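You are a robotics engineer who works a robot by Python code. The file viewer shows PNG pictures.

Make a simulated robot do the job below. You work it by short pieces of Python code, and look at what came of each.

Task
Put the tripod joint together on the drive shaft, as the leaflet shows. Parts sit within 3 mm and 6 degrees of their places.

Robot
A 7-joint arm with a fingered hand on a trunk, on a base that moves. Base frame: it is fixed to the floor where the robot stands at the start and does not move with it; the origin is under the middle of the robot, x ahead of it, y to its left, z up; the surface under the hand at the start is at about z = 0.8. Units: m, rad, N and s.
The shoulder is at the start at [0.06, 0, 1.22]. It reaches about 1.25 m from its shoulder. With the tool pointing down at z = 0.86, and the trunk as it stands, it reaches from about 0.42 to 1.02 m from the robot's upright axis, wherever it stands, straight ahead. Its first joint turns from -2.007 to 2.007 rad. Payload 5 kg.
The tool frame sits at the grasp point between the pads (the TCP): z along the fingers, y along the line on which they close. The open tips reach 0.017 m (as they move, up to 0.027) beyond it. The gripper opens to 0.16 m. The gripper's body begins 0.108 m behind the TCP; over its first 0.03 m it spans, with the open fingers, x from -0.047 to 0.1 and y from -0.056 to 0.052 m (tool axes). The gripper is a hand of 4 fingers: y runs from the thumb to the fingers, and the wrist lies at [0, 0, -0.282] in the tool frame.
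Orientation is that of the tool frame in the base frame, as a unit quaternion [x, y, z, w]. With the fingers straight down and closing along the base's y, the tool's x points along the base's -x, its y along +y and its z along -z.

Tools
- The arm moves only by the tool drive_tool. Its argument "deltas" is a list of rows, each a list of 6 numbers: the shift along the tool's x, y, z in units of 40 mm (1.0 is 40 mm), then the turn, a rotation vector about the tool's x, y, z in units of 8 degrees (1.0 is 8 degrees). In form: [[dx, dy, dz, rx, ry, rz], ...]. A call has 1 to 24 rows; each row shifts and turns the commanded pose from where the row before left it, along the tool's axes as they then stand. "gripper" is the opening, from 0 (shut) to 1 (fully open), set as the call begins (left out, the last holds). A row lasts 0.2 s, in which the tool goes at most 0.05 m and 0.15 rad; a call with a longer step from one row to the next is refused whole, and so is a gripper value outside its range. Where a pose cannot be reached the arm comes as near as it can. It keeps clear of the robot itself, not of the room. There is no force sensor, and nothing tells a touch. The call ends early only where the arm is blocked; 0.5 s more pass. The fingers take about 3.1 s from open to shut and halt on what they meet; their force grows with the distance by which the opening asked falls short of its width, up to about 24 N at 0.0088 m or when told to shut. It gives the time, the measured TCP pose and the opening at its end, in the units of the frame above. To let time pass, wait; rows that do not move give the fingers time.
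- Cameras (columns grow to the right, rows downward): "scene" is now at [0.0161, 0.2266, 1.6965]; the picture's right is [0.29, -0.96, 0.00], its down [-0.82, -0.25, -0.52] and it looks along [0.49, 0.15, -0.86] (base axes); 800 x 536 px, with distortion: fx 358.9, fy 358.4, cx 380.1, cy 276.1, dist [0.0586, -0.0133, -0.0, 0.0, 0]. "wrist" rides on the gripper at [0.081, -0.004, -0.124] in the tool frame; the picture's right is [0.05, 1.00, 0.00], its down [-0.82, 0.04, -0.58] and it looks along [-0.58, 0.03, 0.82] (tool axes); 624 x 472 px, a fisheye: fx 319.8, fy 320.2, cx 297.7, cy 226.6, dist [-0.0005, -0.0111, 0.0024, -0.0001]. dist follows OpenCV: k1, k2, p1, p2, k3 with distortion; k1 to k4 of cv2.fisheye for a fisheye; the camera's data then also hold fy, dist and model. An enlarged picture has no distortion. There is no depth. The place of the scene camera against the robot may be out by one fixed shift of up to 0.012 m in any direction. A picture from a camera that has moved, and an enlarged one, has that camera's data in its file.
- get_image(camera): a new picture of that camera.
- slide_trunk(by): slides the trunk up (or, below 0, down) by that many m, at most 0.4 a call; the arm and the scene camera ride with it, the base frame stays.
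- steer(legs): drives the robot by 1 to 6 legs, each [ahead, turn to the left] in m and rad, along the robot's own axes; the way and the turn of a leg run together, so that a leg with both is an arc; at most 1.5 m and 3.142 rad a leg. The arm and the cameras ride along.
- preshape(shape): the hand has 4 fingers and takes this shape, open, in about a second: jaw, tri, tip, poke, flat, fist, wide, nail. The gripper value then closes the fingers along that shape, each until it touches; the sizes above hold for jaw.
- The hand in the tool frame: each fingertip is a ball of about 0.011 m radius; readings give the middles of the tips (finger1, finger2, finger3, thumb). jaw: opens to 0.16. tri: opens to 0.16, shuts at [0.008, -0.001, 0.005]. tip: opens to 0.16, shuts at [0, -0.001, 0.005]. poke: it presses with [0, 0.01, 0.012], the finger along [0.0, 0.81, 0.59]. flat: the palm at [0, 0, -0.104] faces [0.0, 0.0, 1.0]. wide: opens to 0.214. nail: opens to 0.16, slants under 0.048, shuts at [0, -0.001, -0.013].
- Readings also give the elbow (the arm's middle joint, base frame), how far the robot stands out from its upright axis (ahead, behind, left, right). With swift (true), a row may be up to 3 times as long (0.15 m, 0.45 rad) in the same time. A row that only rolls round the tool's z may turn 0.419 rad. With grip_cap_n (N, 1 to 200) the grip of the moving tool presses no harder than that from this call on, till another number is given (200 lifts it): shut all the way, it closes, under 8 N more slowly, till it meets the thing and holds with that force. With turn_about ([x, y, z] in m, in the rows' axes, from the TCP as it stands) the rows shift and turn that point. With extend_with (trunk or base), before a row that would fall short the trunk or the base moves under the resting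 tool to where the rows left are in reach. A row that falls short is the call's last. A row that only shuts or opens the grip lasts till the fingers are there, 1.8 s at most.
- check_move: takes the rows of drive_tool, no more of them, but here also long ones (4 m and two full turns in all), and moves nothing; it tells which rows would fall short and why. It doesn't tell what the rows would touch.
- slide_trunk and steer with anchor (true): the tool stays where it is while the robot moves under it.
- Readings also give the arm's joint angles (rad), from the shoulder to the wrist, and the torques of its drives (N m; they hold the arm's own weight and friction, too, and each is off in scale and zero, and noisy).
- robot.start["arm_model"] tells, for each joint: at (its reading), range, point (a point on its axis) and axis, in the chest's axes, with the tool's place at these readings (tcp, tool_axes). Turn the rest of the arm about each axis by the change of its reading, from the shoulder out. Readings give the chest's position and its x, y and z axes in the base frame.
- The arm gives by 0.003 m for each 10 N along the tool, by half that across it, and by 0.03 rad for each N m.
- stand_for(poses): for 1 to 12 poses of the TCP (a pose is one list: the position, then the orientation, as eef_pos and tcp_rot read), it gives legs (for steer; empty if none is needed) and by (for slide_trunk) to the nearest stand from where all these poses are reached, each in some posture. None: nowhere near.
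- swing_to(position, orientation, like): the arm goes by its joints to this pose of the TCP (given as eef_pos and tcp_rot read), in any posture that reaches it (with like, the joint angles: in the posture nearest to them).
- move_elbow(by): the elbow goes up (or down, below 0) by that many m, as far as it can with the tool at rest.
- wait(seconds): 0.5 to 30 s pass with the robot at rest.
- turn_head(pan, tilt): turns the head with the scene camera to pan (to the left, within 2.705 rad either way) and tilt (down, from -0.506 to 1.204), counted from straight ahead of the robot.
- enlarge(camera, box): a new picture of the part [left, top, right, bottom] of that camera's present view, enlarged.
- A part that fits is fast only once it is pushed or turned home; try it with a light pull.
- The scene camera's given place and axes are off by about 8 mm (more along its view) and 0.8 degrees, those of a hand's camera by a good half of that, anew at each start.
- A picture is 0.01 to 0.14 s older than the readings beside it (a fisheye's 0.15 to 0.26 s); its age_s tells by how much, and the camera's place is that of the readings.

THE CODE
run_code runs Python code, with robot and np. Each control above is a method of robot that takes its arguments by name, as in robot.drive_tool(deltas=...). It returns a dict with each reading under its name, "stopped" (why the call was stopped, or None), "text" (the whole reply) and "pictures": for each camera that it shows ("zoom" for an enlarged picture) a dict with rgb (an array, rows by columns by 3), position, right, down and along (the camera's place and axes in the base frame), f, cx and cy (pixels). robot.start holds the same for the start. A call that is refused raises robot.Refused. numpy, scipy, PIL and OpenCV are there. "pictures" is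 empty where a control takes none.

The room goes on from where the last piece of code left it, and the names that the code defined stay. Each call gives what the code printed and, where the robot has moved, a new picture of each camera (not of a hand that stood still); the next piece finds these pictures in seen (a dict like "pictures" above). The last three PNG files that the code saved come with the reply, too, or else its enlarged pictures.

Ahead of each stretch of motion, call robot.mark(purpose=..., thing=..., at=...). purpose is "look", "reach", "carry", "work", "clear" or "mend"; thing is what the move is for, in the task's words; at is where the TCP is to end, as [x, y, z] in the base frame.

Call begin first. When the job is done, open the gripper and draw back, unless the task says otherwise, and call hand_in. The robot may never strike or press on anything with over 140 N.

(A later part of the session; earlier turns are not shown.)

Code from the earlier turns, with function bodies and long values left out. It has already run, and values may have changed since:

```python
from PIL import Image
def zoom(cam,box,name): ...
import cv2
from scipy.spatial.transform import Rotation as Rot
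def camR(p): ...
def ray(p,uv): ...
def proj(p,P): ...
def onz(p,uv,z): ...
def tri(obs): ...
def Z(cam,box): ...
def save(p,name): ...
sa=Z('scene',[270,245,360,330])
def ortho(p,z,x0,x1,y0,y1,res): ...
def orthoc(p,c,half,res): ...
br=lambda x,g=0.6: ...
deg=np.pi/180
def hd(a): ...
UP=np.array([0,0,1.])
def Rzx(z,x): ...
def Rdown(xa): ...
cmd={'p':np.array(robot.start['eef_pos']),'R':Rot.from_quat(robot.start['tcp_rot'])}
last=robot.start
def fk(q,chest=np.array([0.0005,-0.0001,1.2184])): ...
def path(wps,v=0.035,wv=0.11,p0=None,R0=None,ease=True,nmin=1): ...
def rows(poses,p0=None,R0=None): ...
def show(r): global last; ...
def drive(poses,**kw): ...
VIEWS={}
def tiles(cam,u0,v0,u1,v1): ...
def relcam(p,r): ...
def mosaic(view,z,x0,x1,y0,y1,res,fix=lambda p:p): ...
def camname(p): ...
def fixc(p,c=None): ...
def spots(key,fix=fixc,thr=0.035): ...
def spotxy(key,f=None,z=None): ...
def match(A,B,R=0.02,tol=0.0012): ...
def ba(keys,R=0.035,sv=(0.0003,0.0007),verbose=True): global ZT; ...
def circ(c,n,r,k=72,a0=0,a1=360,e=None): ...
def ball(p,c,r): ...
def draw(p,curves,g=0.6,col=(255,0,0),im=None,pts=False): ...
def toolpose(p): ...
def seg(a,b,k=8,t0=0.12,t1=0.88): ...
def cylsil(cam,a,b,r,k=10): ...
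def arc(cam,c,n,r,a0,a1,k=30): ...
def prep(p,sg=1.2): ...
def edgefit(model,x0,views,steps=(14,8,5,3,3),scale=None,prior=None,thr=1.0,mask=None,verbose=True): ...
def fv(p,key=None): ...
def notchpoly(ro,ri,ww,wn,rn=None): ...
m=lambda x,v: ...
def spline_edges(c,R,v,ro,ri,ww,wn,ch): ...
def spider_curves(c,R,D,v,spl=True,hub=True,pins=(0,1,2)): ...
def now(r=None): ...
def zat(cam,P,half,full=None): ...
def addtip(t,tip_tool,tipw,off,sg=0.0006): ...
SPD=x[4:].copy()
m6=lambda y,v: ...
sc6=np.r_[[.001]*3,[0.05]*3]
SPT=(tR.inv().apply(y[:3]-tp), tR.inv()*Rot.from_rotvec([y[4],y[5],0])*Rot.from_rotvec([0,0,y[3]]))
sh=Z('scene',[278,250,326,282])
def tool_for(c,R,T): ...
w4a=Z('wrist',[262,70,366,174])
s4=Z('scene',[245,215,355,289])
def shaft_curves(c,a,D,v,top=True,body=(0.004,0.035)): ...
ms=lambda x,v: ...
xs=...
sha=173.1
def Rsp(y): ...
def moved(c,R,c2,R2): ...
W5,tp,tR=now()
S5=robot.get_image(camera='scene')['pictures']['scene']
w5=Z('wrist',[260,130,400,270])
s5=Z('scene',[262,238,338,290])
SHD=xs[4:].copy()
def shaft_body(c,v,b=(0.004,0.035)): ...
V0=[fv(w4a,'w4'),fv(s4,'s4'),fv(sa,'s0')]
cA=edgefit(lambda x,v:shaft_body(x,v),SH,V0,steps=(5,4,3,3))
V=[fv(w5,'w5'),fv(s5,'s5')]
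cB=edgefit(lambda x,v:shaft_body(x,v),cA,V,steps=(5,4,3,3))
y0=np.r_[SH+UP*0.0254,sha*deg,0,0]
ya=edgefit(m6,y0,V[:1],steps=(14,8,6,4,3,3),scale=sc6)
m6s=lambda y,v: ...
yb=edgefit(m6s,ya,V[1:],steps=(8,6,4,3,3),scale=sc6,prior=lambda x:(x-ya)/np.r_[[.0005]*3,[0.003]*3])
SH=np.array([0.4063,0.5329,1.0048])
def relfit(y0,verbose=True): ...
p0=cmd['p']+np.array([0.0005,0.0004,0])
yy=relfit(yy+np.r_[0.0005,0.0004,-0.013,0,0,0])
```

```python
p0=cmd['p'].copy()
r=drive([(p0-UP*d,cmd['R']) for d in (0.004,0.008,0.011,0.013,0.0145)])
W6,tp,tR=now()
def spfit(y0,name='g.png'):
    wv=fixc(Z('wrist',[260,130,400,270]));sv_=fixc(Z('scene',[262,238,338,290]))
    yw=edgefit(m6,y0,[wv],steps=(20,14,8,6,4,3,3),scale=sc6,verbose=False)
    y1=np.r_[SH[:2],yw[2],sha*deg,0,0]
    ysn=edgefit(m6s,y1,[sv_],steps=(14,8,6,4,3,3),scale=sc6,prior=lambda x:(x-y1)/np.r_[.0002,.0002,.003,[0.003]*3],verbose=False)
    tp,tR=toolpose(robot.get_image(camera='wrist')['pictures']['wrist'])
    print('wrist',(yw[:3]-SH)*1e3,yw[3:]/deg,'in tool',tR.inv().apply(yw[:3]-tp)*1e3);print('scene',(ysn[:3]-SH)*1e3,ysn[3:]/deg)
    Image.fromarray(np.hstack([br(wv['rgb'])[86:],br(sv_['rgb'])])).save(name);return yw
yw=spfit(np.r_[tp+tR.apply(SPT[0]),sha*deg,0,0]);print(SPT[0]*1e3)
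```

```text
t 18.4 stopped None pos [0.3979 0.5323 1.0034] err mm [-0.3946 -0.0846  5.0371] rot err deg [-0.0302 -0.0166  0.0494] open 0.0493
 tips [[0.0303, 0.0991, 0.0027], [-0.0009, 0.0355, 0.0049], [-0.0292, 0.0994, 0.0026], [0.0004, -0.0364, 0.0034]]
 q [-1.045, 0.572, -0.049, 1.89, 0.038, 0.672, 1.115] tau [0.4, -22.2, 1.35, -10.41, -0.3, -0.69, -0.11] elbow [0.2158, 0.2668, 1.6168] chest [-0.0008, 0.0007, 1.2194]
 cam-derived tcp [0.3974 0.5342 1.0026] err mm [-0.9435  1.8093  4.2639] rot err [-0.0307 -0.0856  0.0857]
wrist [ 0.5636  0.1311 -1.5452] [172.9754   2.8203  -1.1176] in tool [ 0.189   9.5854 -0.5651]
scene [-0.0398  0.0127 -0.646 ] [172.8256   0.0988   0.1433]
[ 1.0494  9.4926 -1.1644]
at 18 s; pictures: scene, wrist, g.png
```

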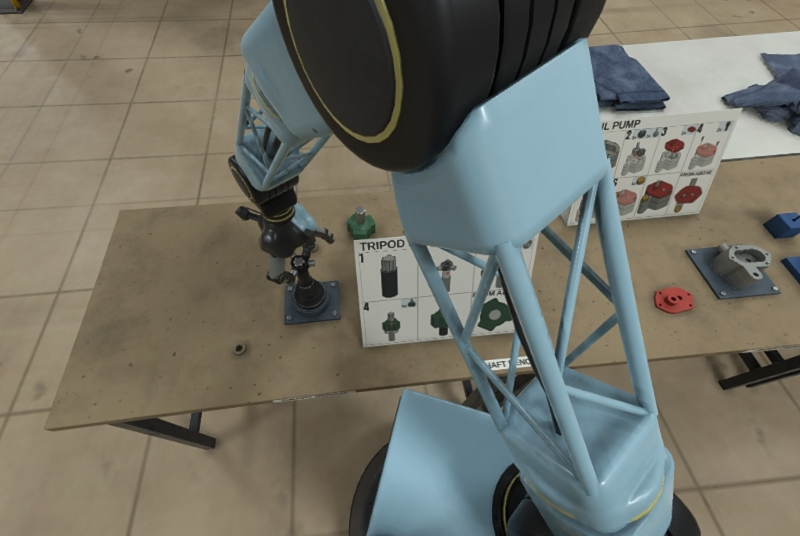

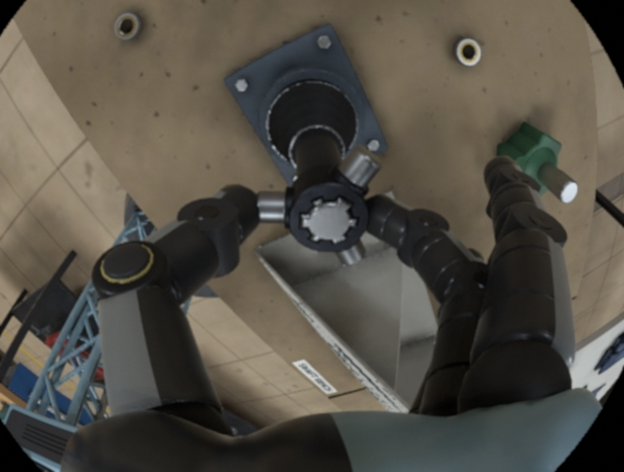

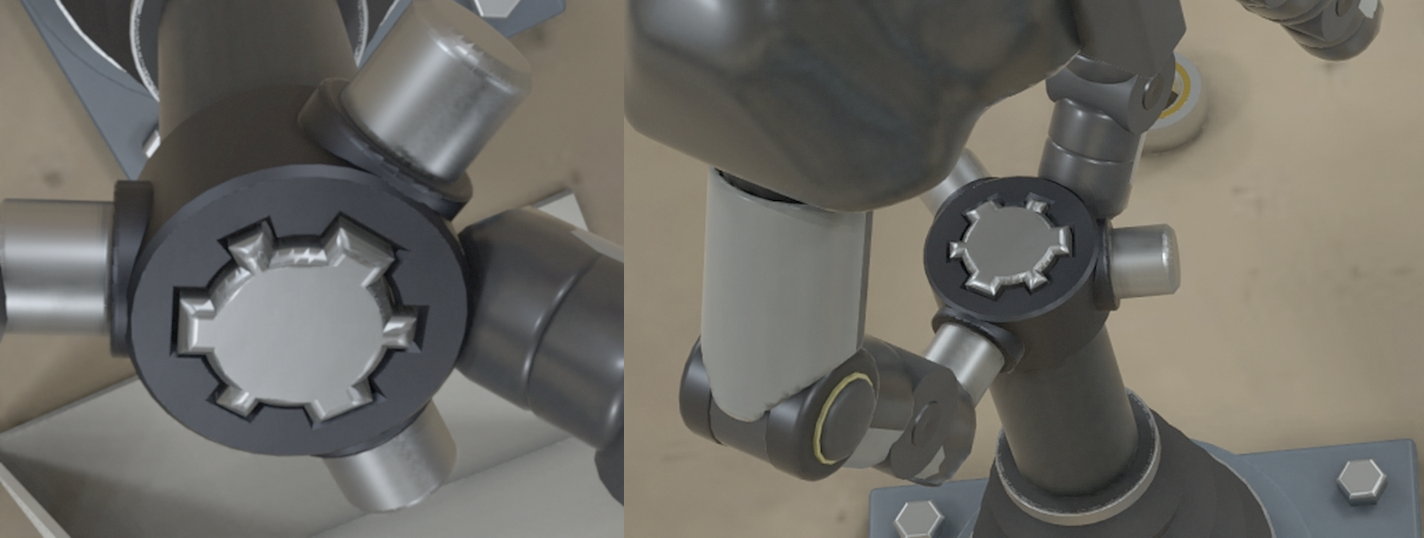

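```python
p0=cmd['p'].copy()
r=drive([(p0+UP*d,cmd['R']) for d in (0.003,0.0055,0.007)])
W6,tp,tR=now()
yw=spfit(np.r_[tp+tR.apply(SPT[0]),sha*deg,0,0])
```

```text
t 19.9 stopped None pos [0.3987 0.5324 1.007 ] err mm [0.4054 0.0154 1.6371] rot err deg [-0.1053  0.0701  0.0494] open 0.0493
 tips [[0.0303, 0.0991, 0.0027], [0.0005, 0.0354, 0.0063], [-0.0292, 0.0994, 0.0026], [0.0004, -0.0364, 0.0034]]
 q [-1.044, 0.565, -0.049, 1.892, 0.038, 0.679, 1.114] tau [2.95, -25.93, 0.38, -13.18, -0.72, -0.23, -0.11] elbow [0.2171, 0.264, 1.6195] chest [-0.0006, 0.0013, 1.2192]
 cam-derived tcp [0.3977 0.5333 1.0057] err mm [-0.5679  0.9119  0.3689] rot err [-0.0331 -0.0714  0.019 ]
wrist [1.1101 0.7662 2.0459] [173.1079   0.5368   0.9804] in tool [ 1.7443  9.54   -1.0444]
scene [ 0.0946 -0.1919  1.2669] [173.1397  -0.1211   0.0679]
at 20 s; pictures: scene, wrist, g.png
```

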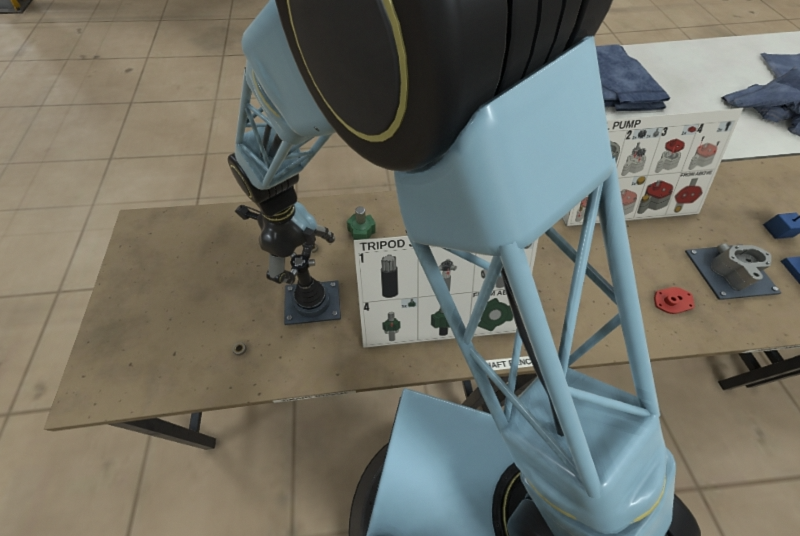

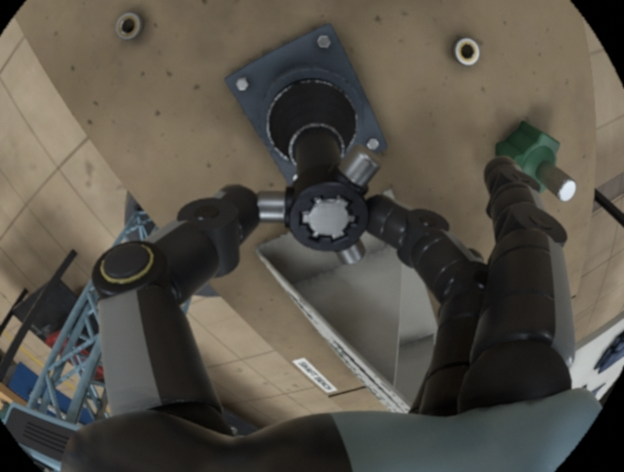

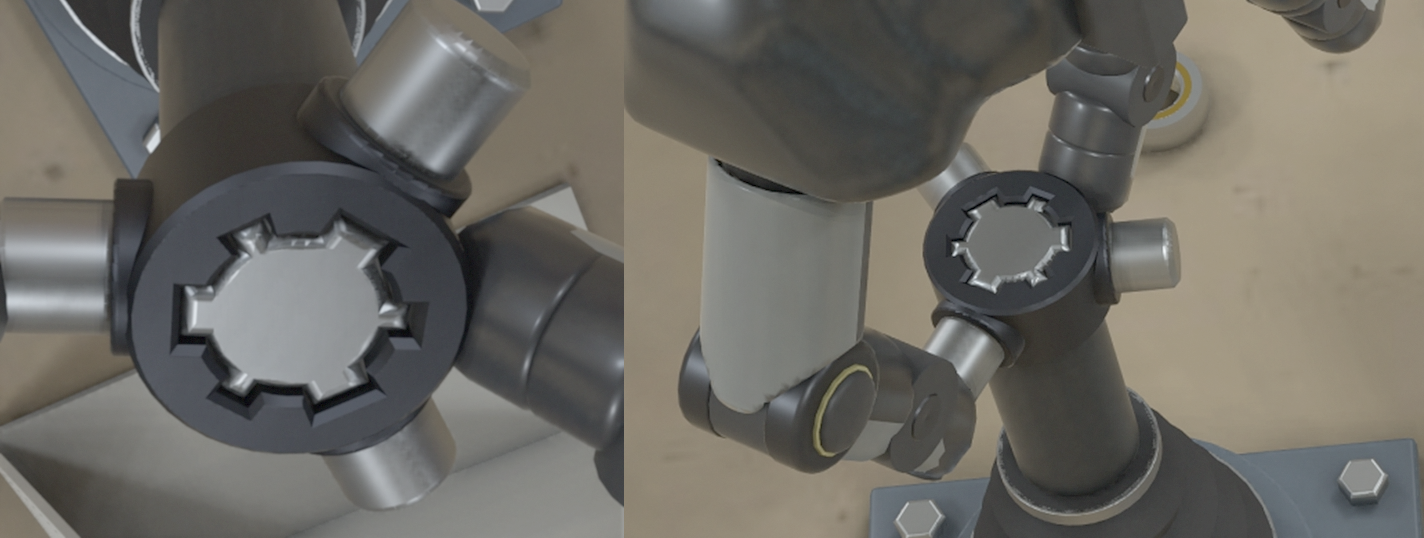

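```python
V0=[fv(w4a,'w4'),fv(s4,'s4'),fv(sh,'s1')]
R_=Rot.from_rotvec([0,0,sha*deg])
def teeth(z):
    out=[]
    for i in range(6):
        e=hd(60*i);f=hd(60*i+90);w_=(0.0069 if i%2==0 else 0.0037)/2;x0=np.sqrt(0.0103**2-w_**2)
        out.append(SH+UP*z+R_.apply(np.array([x0*e-w_*f,0.0128*e-w_*f,0.0128*e+w_*f,x0*e+w_*f])))
    return out
ims=[]
for v,b in ((V0[0],(190,280,410,560)),(V0[2],(240,110,500,390))):
    k=3;q=dict(v);q['rgb']=cv2.resize(v['rgb'][b[1]:b[3],b[0]:b[2]],None,fx=k,fy=k,interpolation=cv2.INTER_CUBIC);q['f']=v['f']*k;q['cx']=(v['cx']-b[0]+0.5)*k-0.5;q['cy']=(v['cy']-b[1]+0.5)*k-0.5
    im=draw(q,teeth(-0.0012),g=0.5);ims.append(draw(q,teeth(-0.0223),im=im,col=(0,255,0)))
Image.fromarray(np.hstack(ims)).save('g.png')
```

```text
at 20 s; pictures: g.png
```

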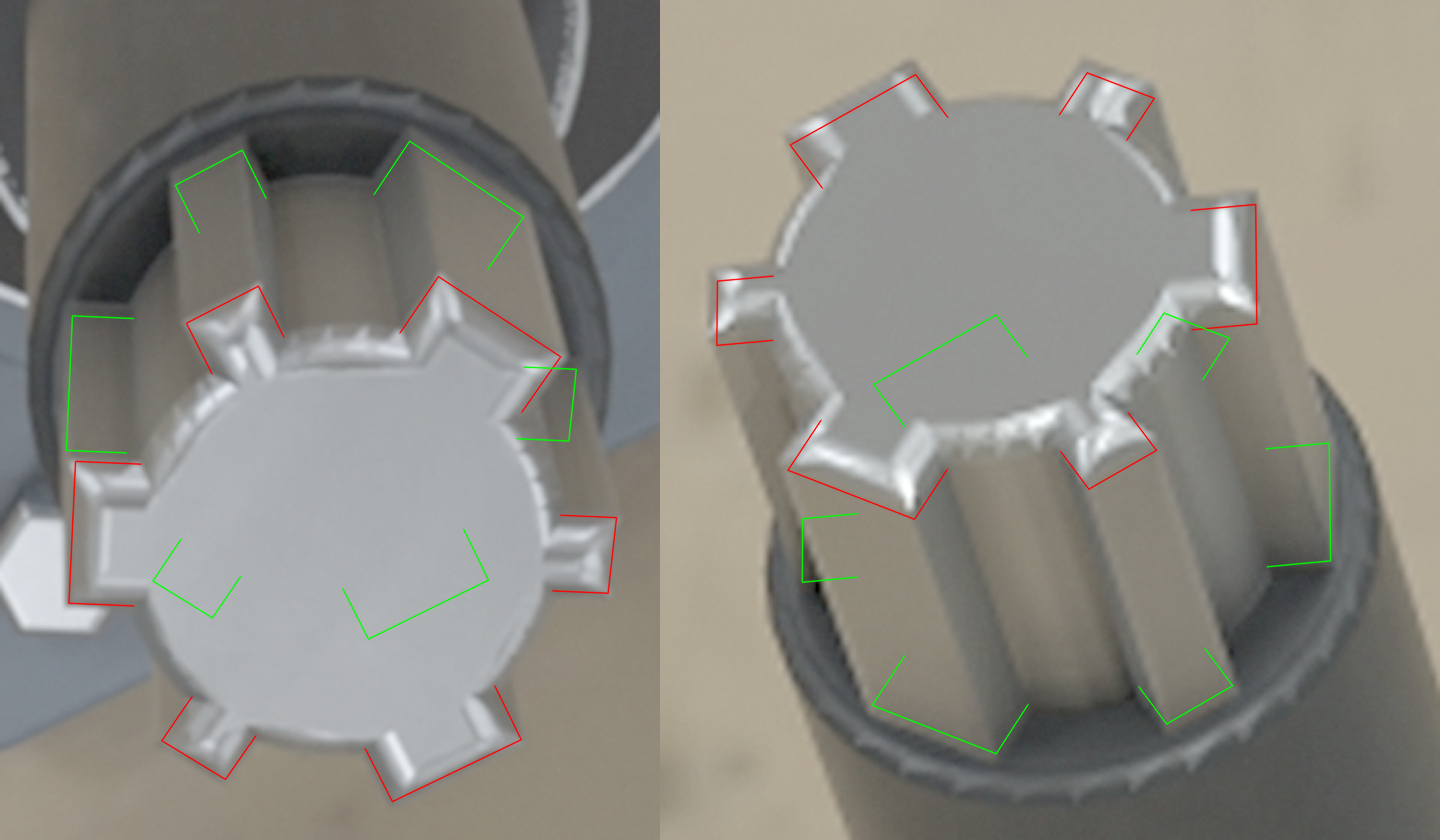

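```python
p0=cmd['p'].copy();print(p0)
r=drive([(p0-UP*d,cmd['R']) for d in (0.003,0.007,0.010,0.0125)])
W6,tp,tR=now()
yw=spfit(np.r_[tp+tR.apply(SPT[0]),sha*deg,0,0])
```

```text
[0.3983 0.5324 1.0054]
t 21.1 stopped None pos [0.3979 0.5319 1.0021] err mm [-0.3946 -0.4846  9.2371] rot err deg [ 0.1314 -0.0276 -0.0253] open 0.0495
 tips [[0.0303, 0.0991, 0.0027], [0.0003, 0.0348, 0.005], [-0.0292, 0.0994, 0.0026], [0.0004, -0.0346, 0.0034]]
 q [-1.042, 0.572, -0.047, 1.894, 0.04, 0.667, 1.114] tau [3.23, -16.54, 2.37, -7.08, -0.95, -0.58, -0.03] elbow [0.2166, 0.2638, 1.6184] chest [-0.0001, -0.0005, 1.2193]
 cam-derived tcp [0.3956 0.5343 1.0022] err mm [-2.6725  1.8703  9.3438] rot err [ 0.1277 -0.072  -0.0569]
wrist [-1.4958  2.0505  1.3833] [173.2842   2.8834  -0.0367] in tool [ 2.0363  9.0112 -3.9063]
scene [-0.0536  0.0369 -0.4941] [172.8886   0.1199   0.0992]
at 21 s; pictures: scene, wrist, g.png
```

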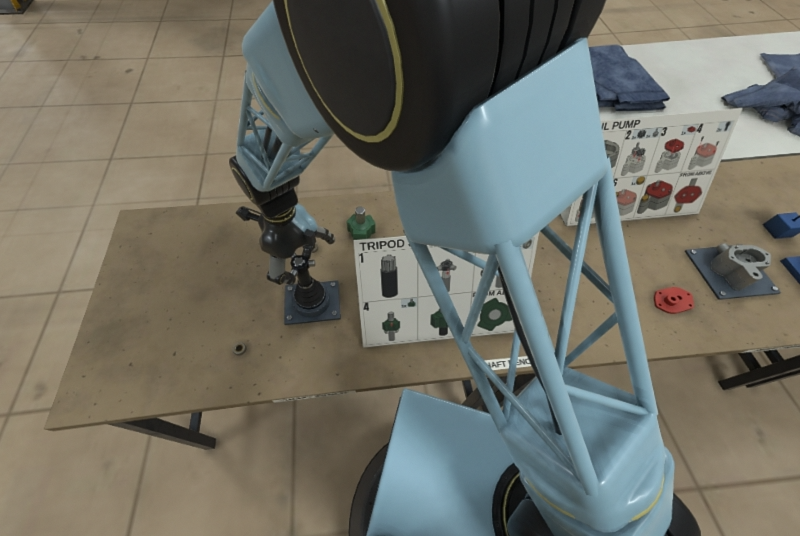

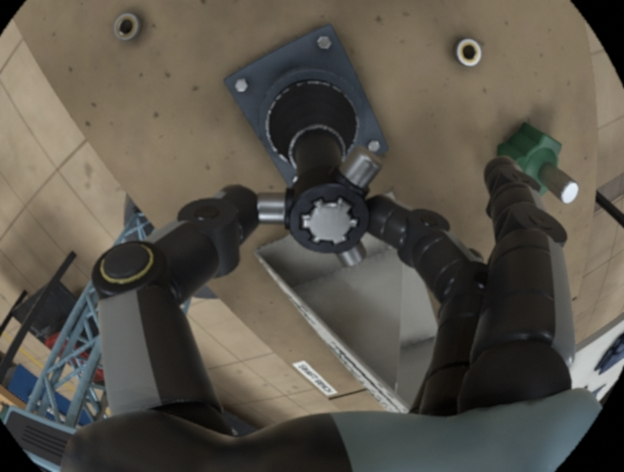

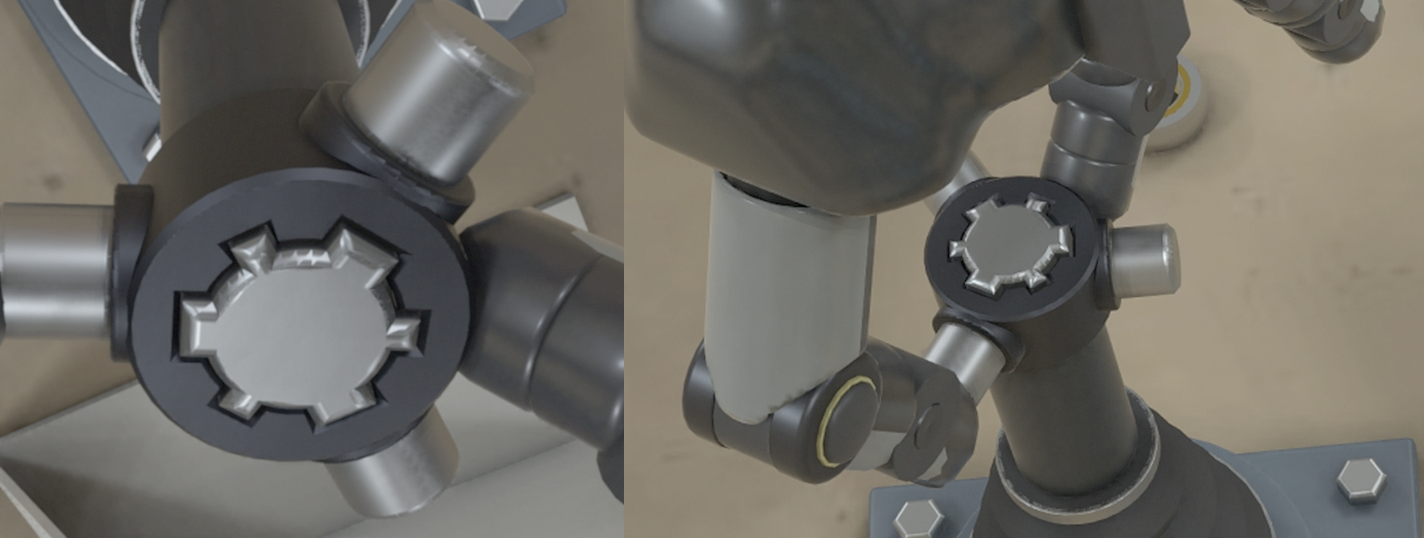

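```python
p0=cmd['p'].copy()
r=drive([(p0+UP*d,cmd['R']) for d in (0.005,0.009,0.0118)])
W6,tp,tR=now()
yw=spfit(np.r_[tp+tR.apply(SPT[0]),sha*deg,0,0])
```

```text
t 22.0 stopped None pos [0.3977 0.532  1.0034] err mm [-0.5946 -0.3846 -1.2629] rot err deg [-0.0306 -0.0166  0.1359] open 0.0494
 tips [[0.0303, 0.0991, 0.0027], [0.0007, 0.0354, 0.0061], [-0.0292, 0.0994, 0.0026], [0.0004, -0.0346, 0.0034]]
 q [-1.045, 0.569, -0.049, 1.892, 0.038, 0.675, 1.115] tau [0.32, -25.47, 1.02, -14.23, -0.19, -0.29, -0.1] elbow [0.2155, 0.2621, 1.6179] chest [0.0003, 0.0008, 1.2189]
 cam-derived tcp [0.3962 0.5333 1.0035] err mm [-2.1048  0.8702 -1.1266] rot err [-0.1031 -0.0168 -0.0655]
wrist [-1.0043  0.9506  1.1369] [173.3096   2.5865  -0.7194] in tool [ 1.9042  8.9398 -2.3431]
scene [-0.0033 -0.0844 -0.5126] [172.9318  -0.0228   0.0762]
at 22 s; pictures: scene, wrist, g.png
```

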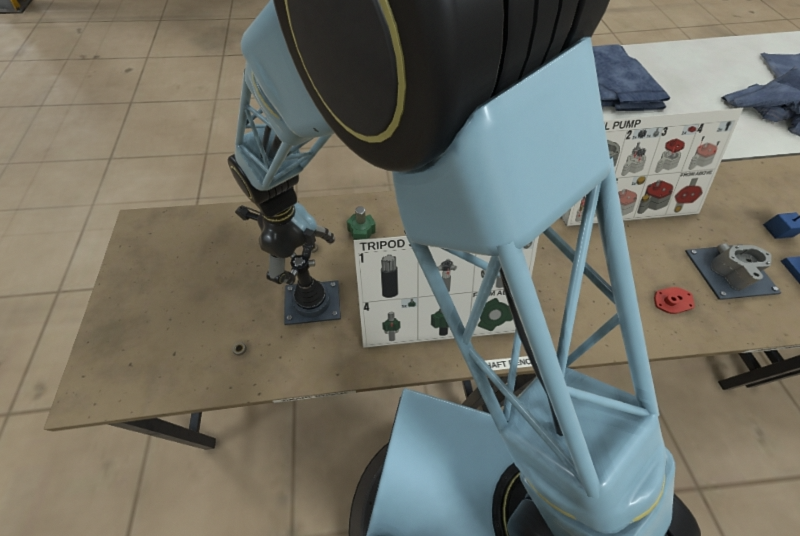

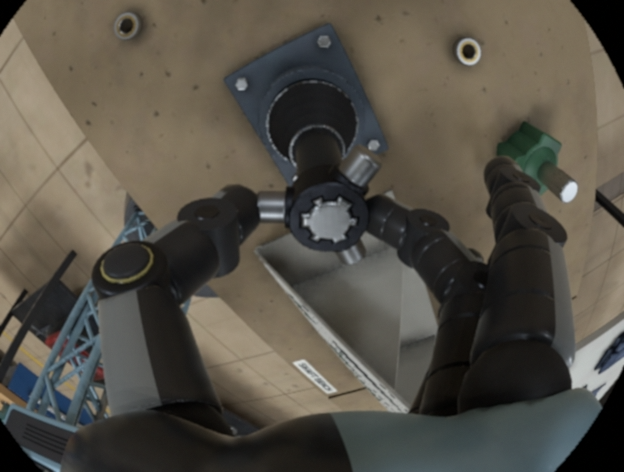

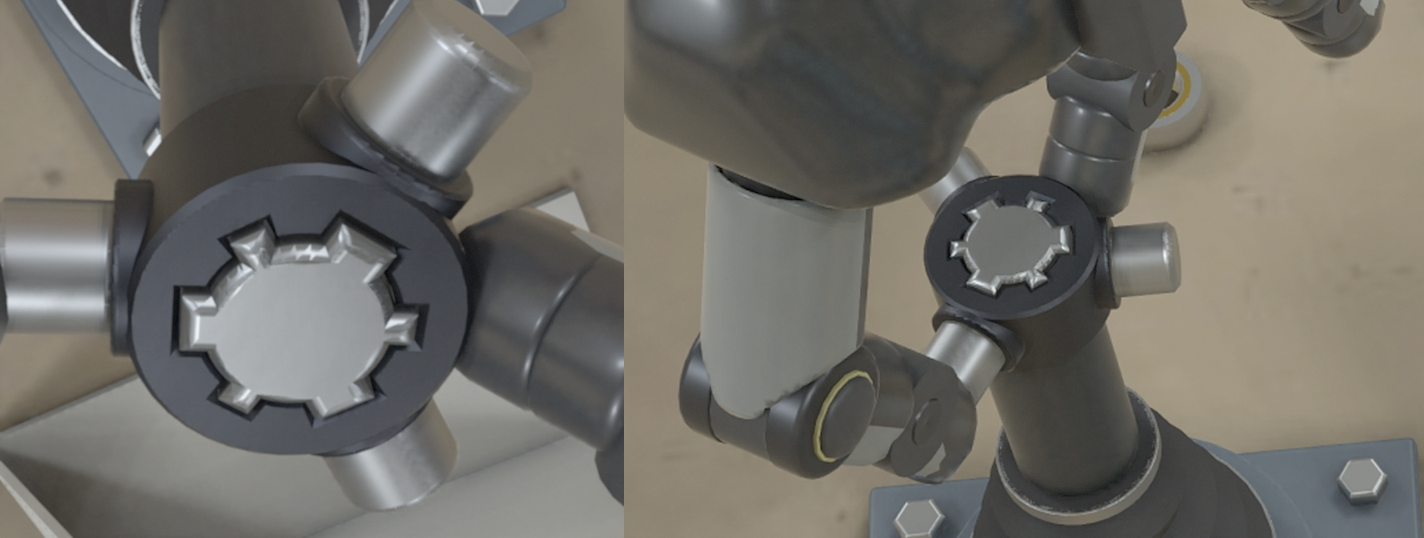

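```python
r=drive([(cmd['p']+UP*0.0016,cmd['R'])])
W6,tp,tR=now()
yw=spfit(np.r_[tp+tR.apply(SPT[0]),sha*deg,0,0])
```

```text
t 22.5 stopped None pos [0.3971 0.5334 1.0056] err mm [-1.1946  1.0154 -0.6629] rot err deg [-0.0306 -0.0166  0.1359] open 0.0494
 tips [[0.0303, 0.0991, 0.0027], [0.0007, 0.0354, 0.0061], [-0.0292, 0.0994, 0.0026], [-0.0008, -0.0351, 0.0036]]
 q [-1.044, 0.565, -0.049, 1.892, 0.038, 0.677, 1.115] tau [1.8, -25.88, -0.49, -13.36, -0.87, -0.08, 0.05] elbow [0.2181, 0.2643, 1.619] chest [0.0002, 0.0007, 1.2191]
 cam-derived tcp [0.3966 0.5332 1.0065] err mm [-1.659   0.8275  0.2102] rot err [0.0193 0.0532 0.0042]
wrist [0.0429 0.8226 2.8167] [173.1388   0.5022   0.9877] in tool [ 1.8906  9.541  -1.0935]
scene [ 0.0871 -0.1841  1.2629] [173.1181  -0.1151   0.0873]
at 23 s; pictures: scene, wrist, g.png
```

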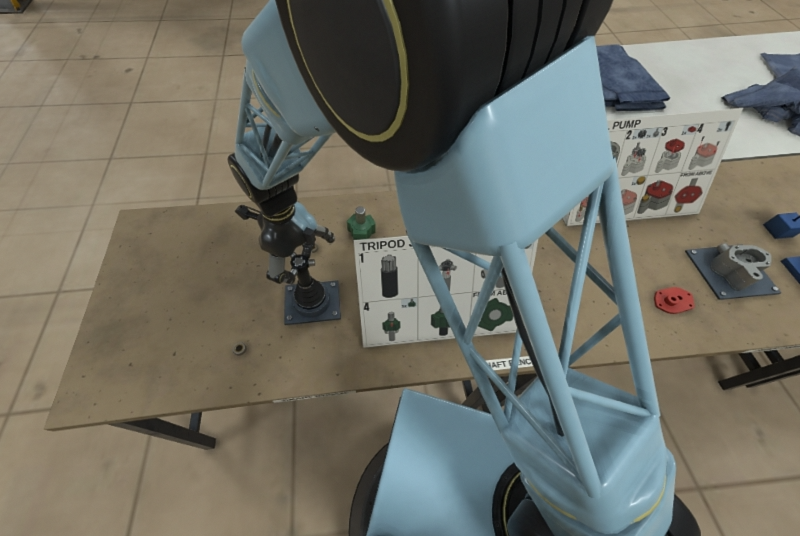

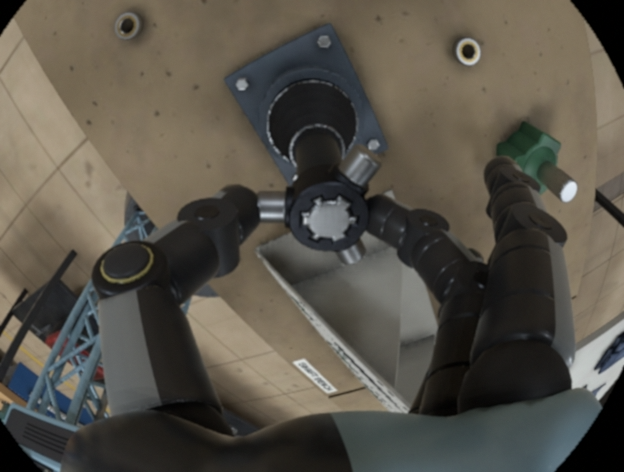

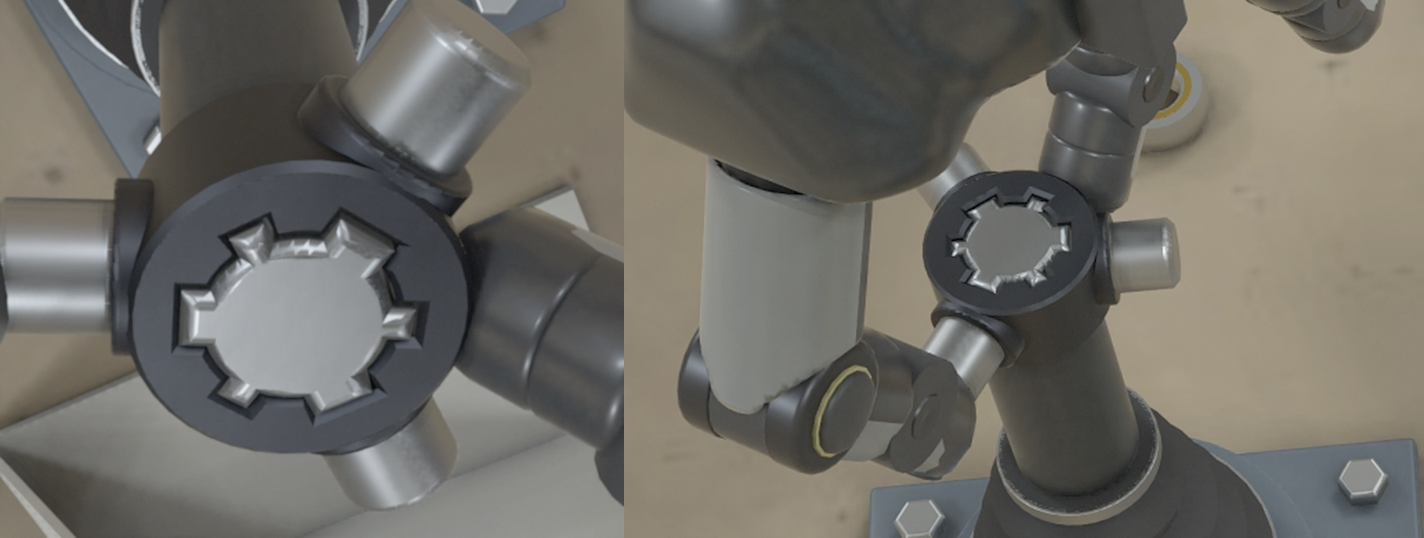

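```python
W6,tp,tR=now()
yw=spfit(np.r_[tp+tR.apply(SPT[0]),sha*deg,0,0])
```

```text
cam-derived tcp [0.3966 0.5332 1.0065] err mm [-1.659   0.8275  0.2102] rot err [0.0193 0.0532 0.0042]
wrist [0.0538 0.816  2.8293] [173.1421   0.5642   1.0665] in tool [ 1.8857  9.5528 -1.1061]
scene [ 0.0878 -0.1889  1.259 ] [173.126   -0.1027   0.0835]
at 23 s; pictures: g.png
```

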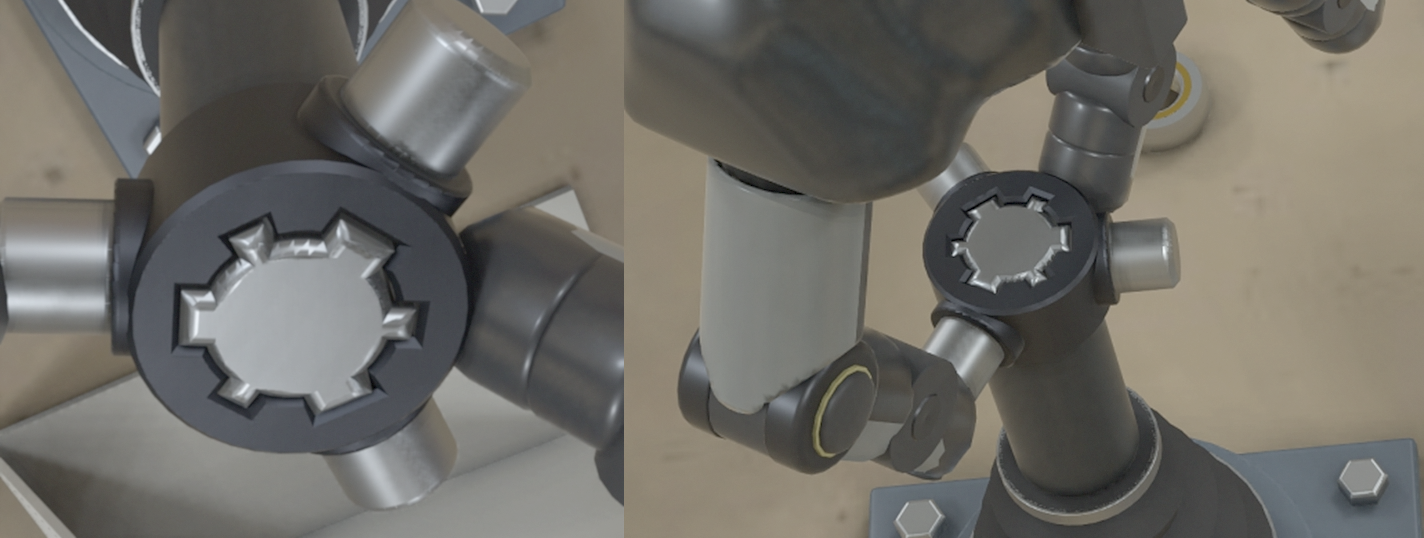

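```python
robot.mark(purpose='work',thing='spider onto the drive shaft',at=[0.397,0.533,1.003])
p0=cmd['p'].copy()
r=drive([(p0+UP*d,cmd['R']) for d in (0.006,0.015,0.0225,0.0235,0.0235)])
yy=relfit(np.r_[SH+UP*0.0245,sha*deg,0,0])
```

```text
t 23.8 stopped None pos [0.3982 0.5326 1.03  ] err mm [-0.0946  0.2154  0.2371] rot err deg [-0.0306 -0.0166  0.1359] open 0.0494
 tips [[0.0303, 0.0991, 0.0027], [0.0007, 0.0354, 0.0061], [-0.0292, 0.0994, 0.0026], [-0.0001, -0.0351, 0.0042]]
 q [-1.045, 0.532, -0.051, 1.883, 0.035, 0.719, 1.117] tau [0.13, -25.08, 2.33, -13.99, -0.39, -0.14, 0.04] elbow [0.21, 0.2507, 1.628] chest [0.0004, 0.0007, 1.2191]
shift [-0.5616  0.7135  1.302 ] spider-shaft mm [ 0.8588 -0.3386 24.3168] ang [173.2663  -0.3812   0.6928]
shift [-0.3936 -0.2261  0.5968] spider-shaft mm [ 0.7824 -0.2746 24.5445] ang [173.1892  -0.4776   0.6594]
at 24 s; pictures: scene, wrist, g.png
```

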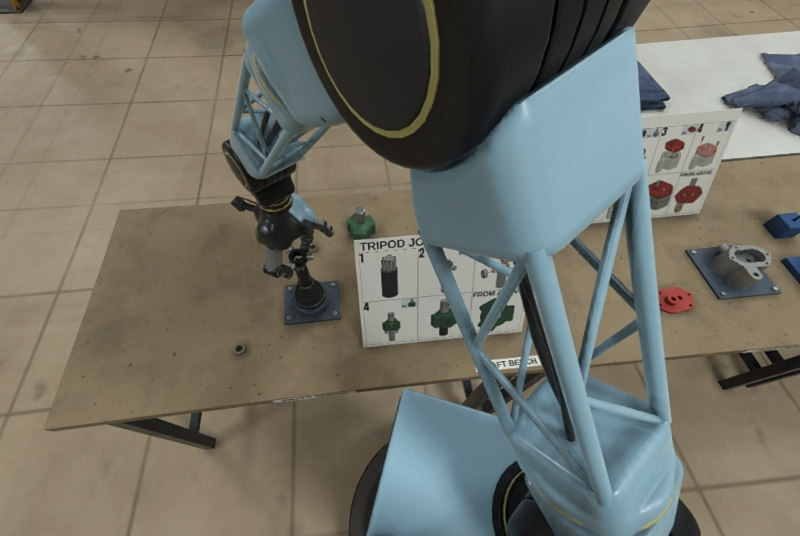

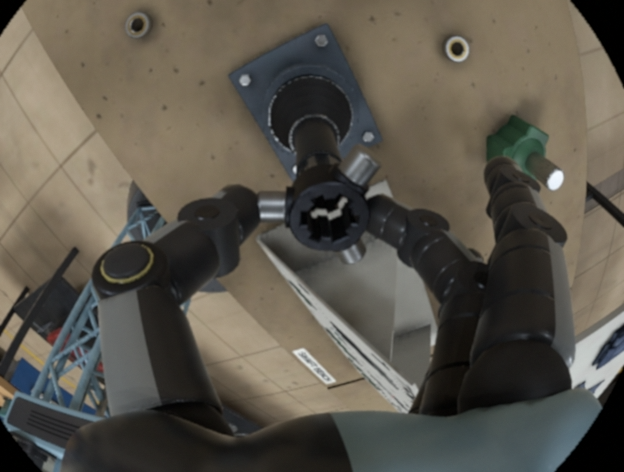

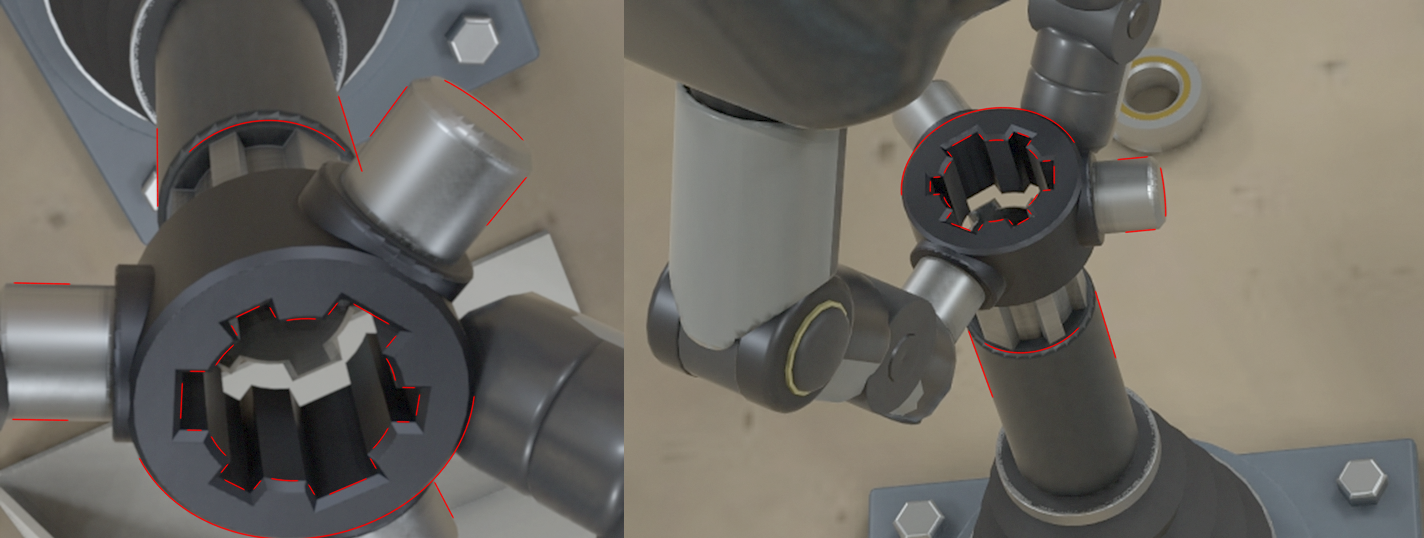

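```python
p0=cmd['p']+np.array([-0.0003,0.0001,0])
zz=[1.027,1.022,1.014,1.006,1.000,0.995,0.992,0.992,0.992]
r=drive([(np.r_[p0[:2],z],cmd['R']) for z in zz])
W6,tp,tR=now();yw=spfit(np.r_[tp+tR.apply(SPT[0]),sha*deg,0,0],'f.png')
if abs(tp[2]-1.002)<0.003:
    r=drive([(np.r_[p0[:2],z],cmd['R']) for z in (0.998,1.003,1.0052,1.0052,1.0052)])
    W6,tp,tR=now();yw=spfit(np.r_[tp+tR.apply(SPT[0]),sha*deg,0,0])
```

```text
t 25.6 stopped None pos [0.3983 0.5329 1.0021] err mm [ 0.3054  0.4154 10.1   ] rot err deg [ 0.1314 -0.0276 -0.0253] open 0.0498
 tips [[0.0303, 0.0991, 0.0027], [-0.0005, 0.0352, 0.0046], [-0.0292, 0.0994, 0.0026], [0.0002, -0.0348, 0.0027]]
 q [-1.042, 0.572, -0.045, 1.894, 0.038, 0.665, 1.114] tau [0.73, -15.87, -0.04, -6.99, -0.71, -0.55, 0.02] elbow [0.2182, 0.2644, 1.6149] chest [0.0001, 0.0004, 1.2188]
 cam-derived tcp [0.3962 0.5335 1.0028] err mm [-1.7517  1.0586 10.7796] rot err [ 0.2117 -0.1581 -0.1046]
wrist [-0.9639  1.4866  2.4803] [173.4846   3.2018  -0.5066] in tool [ 2.1893  8.909  -4.4148]
scene [ 0.019  -0.1339 -0.62  ] [172.7929   0.0979   0.1574]
t 26.7 stopped None pos [0.3981 0.5326 1.0047] err mm [ 0.1054  0.1154 -0.5   ] rot err deg [-0.1922 -0.0051  0.1355] open 0.0494
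 tips [[0.0303, 0.0991, 0.0027], [-0.0007, 0.0351, 0.0057], [-0.0292, 0.0994, 0.0026], [-0.0003, -0.0354, 0.0034]]
 q [-1.044, 0.567, -0.047, 1.892, 0.037, 0.677, 1.115] tau [2.7, -25.53, 1.3, -13.59, -0.69, -0.11, -0.24] elbow [0.2135, 0.2619, 1.6175] chest [0.0005, 0.0011, 1.2185]
 cam-derived tcp [0.3968 0.5325 1.0049] err mm [-1.195  -0.0219 -0.3156] rot err [-0.1458 -0.1175 -0.0716]
wrist [-0.4412  0.6429  2.1107] [173.8528   1.3934  -0.1878] in tool [ 2.375   8.8256 -1.9519]
scene [ 0.0609 -0.1539 -0.0765] [173.1853  -0.1208  -0.0251]
at 27 s; pictures: scene, wrist, f.png, g.png
```

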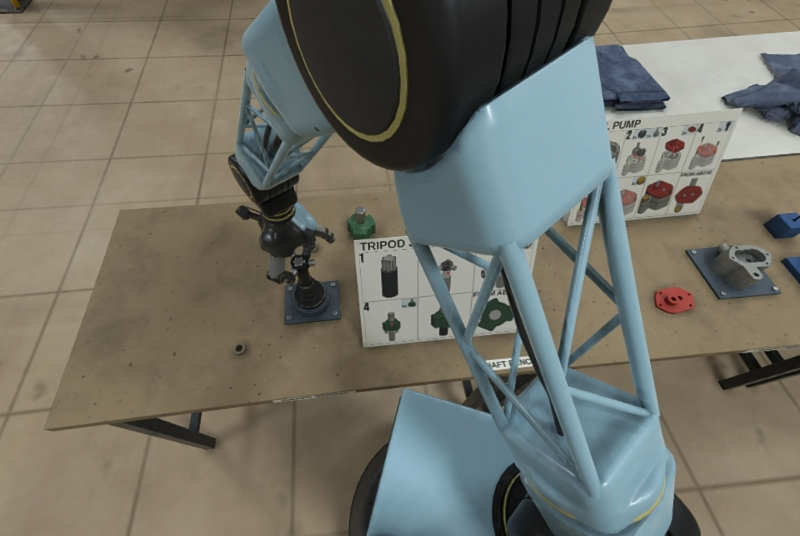

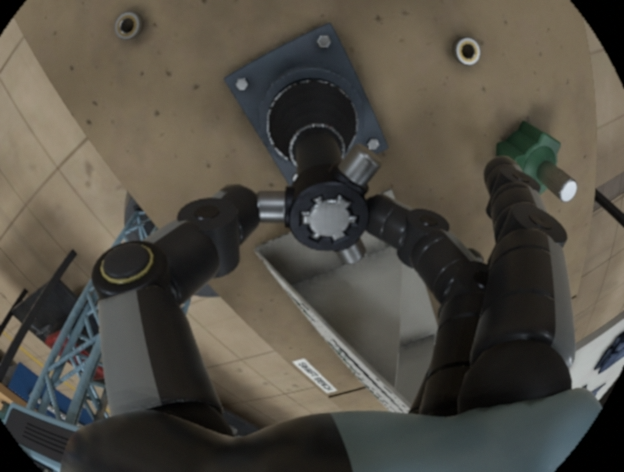

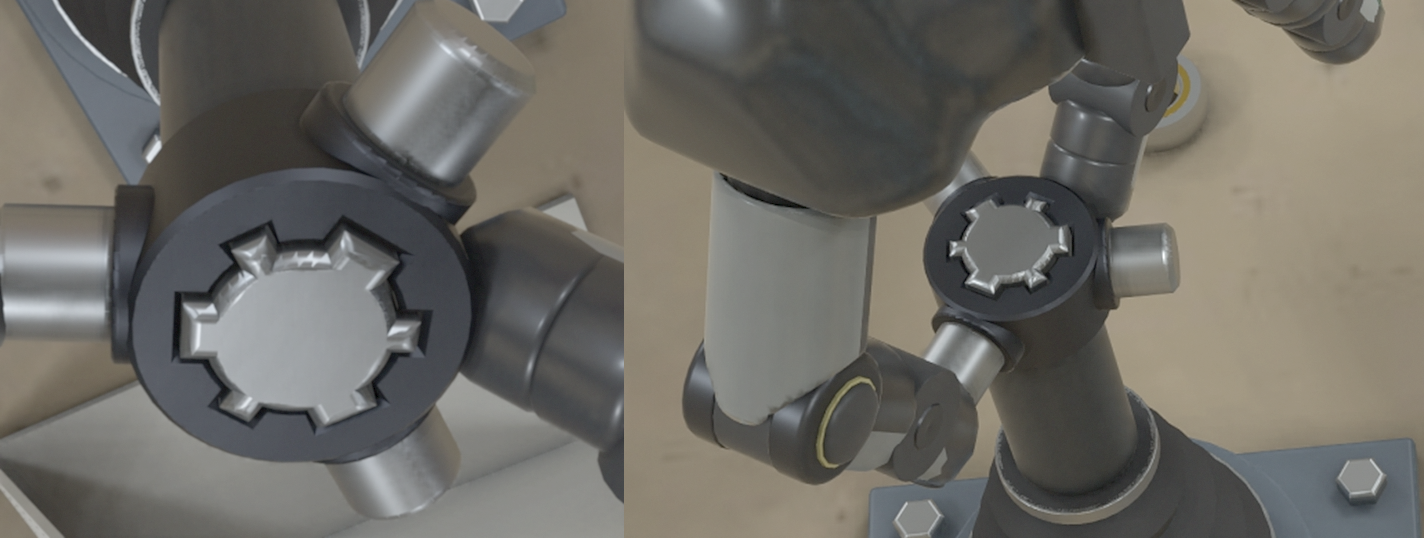

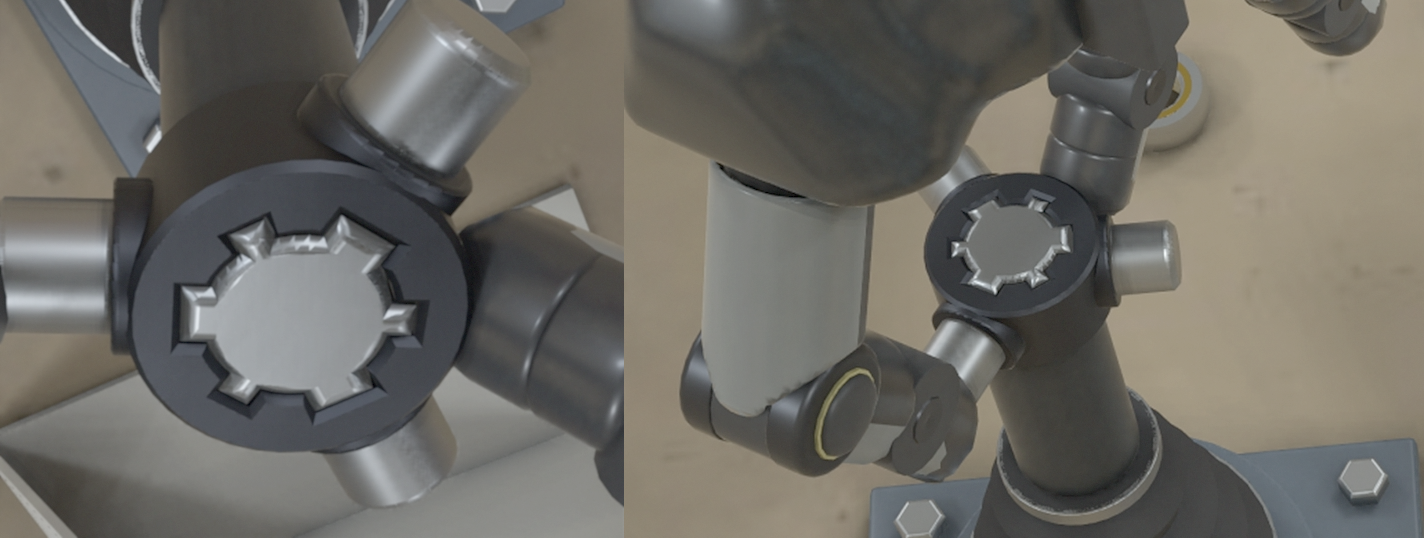

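```python
p0=cmd['p'].copy()
r=drive([(np.r_[p0[:2],z],cmd['R']) for z in (1.003,1.0015,1.0015)],grip_cap_n=8)
W6,tp,tR=now()
# rollers: fit a model from the stored views
def roller_curves(c,n,D,v,bore=True,sil=True,span=(0,360)):
    """c = middle of the face toward the camera, n = its normal"""
    Rt,Ry,Rb,Rm,Hh=D;cam=v['position'];n=np.array(n)/np.linalg.norm(n)
    out=[arc(cam,c,n,Ry,span[0],span[1],60)]
    if bore: out.append(arc(cam,c,n,Rb,span[0],span[1],48))
    out.append(arc(cam,c,n,Rt,span[0],span[1],60))
    return out
rb=zat('wrist',np.array([0.226,0.663,0.808]),30);ra=zat('wrist',np.array([0.578,0.607,0.808]),30)
sb_=zat('scene',np.array([0.226,0.663,0.808]),20)
Image.fromarray(br(np.hstack([rb['rgb'][43:581],ra['rgb'][43:581],sb_['rgb'][:,130:670]]))).save('g.png')
```

```text
t 27.8 stopped None pos [0.3974 0.5326 1.0019] err mm [-0.5946  0.1154  0.4   ] rot err deg [-0.2038 -0.1667  0.135 ] open 0.0497
 tips [[0.03, 0.0983, 0.0026], [-0.0001, 0.0365, 0.0052], [-0.0292, 0.0994, 0.0026], [-0.0003, -0.0354, 0.0034]]
 q [-1.044, 0.569, -0.047, 1.894, 0.037, 0.672, 1.115] tau [1.87, -23.01, 2.5, -11.25, -0.69, -0.01, -0.16] elbow [0.2167, 0.2644, 1.6175] chest [0.0003, 0.0009, 1.2186]
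 cam-derived tcp [0.3975 0.5329 1.0037] err mm [-0.4955  0.394   2.2094] rot err [-0.0924 -0.1172 -0.0715]
at 28 s; pictures: scene, wrist, g.png
```

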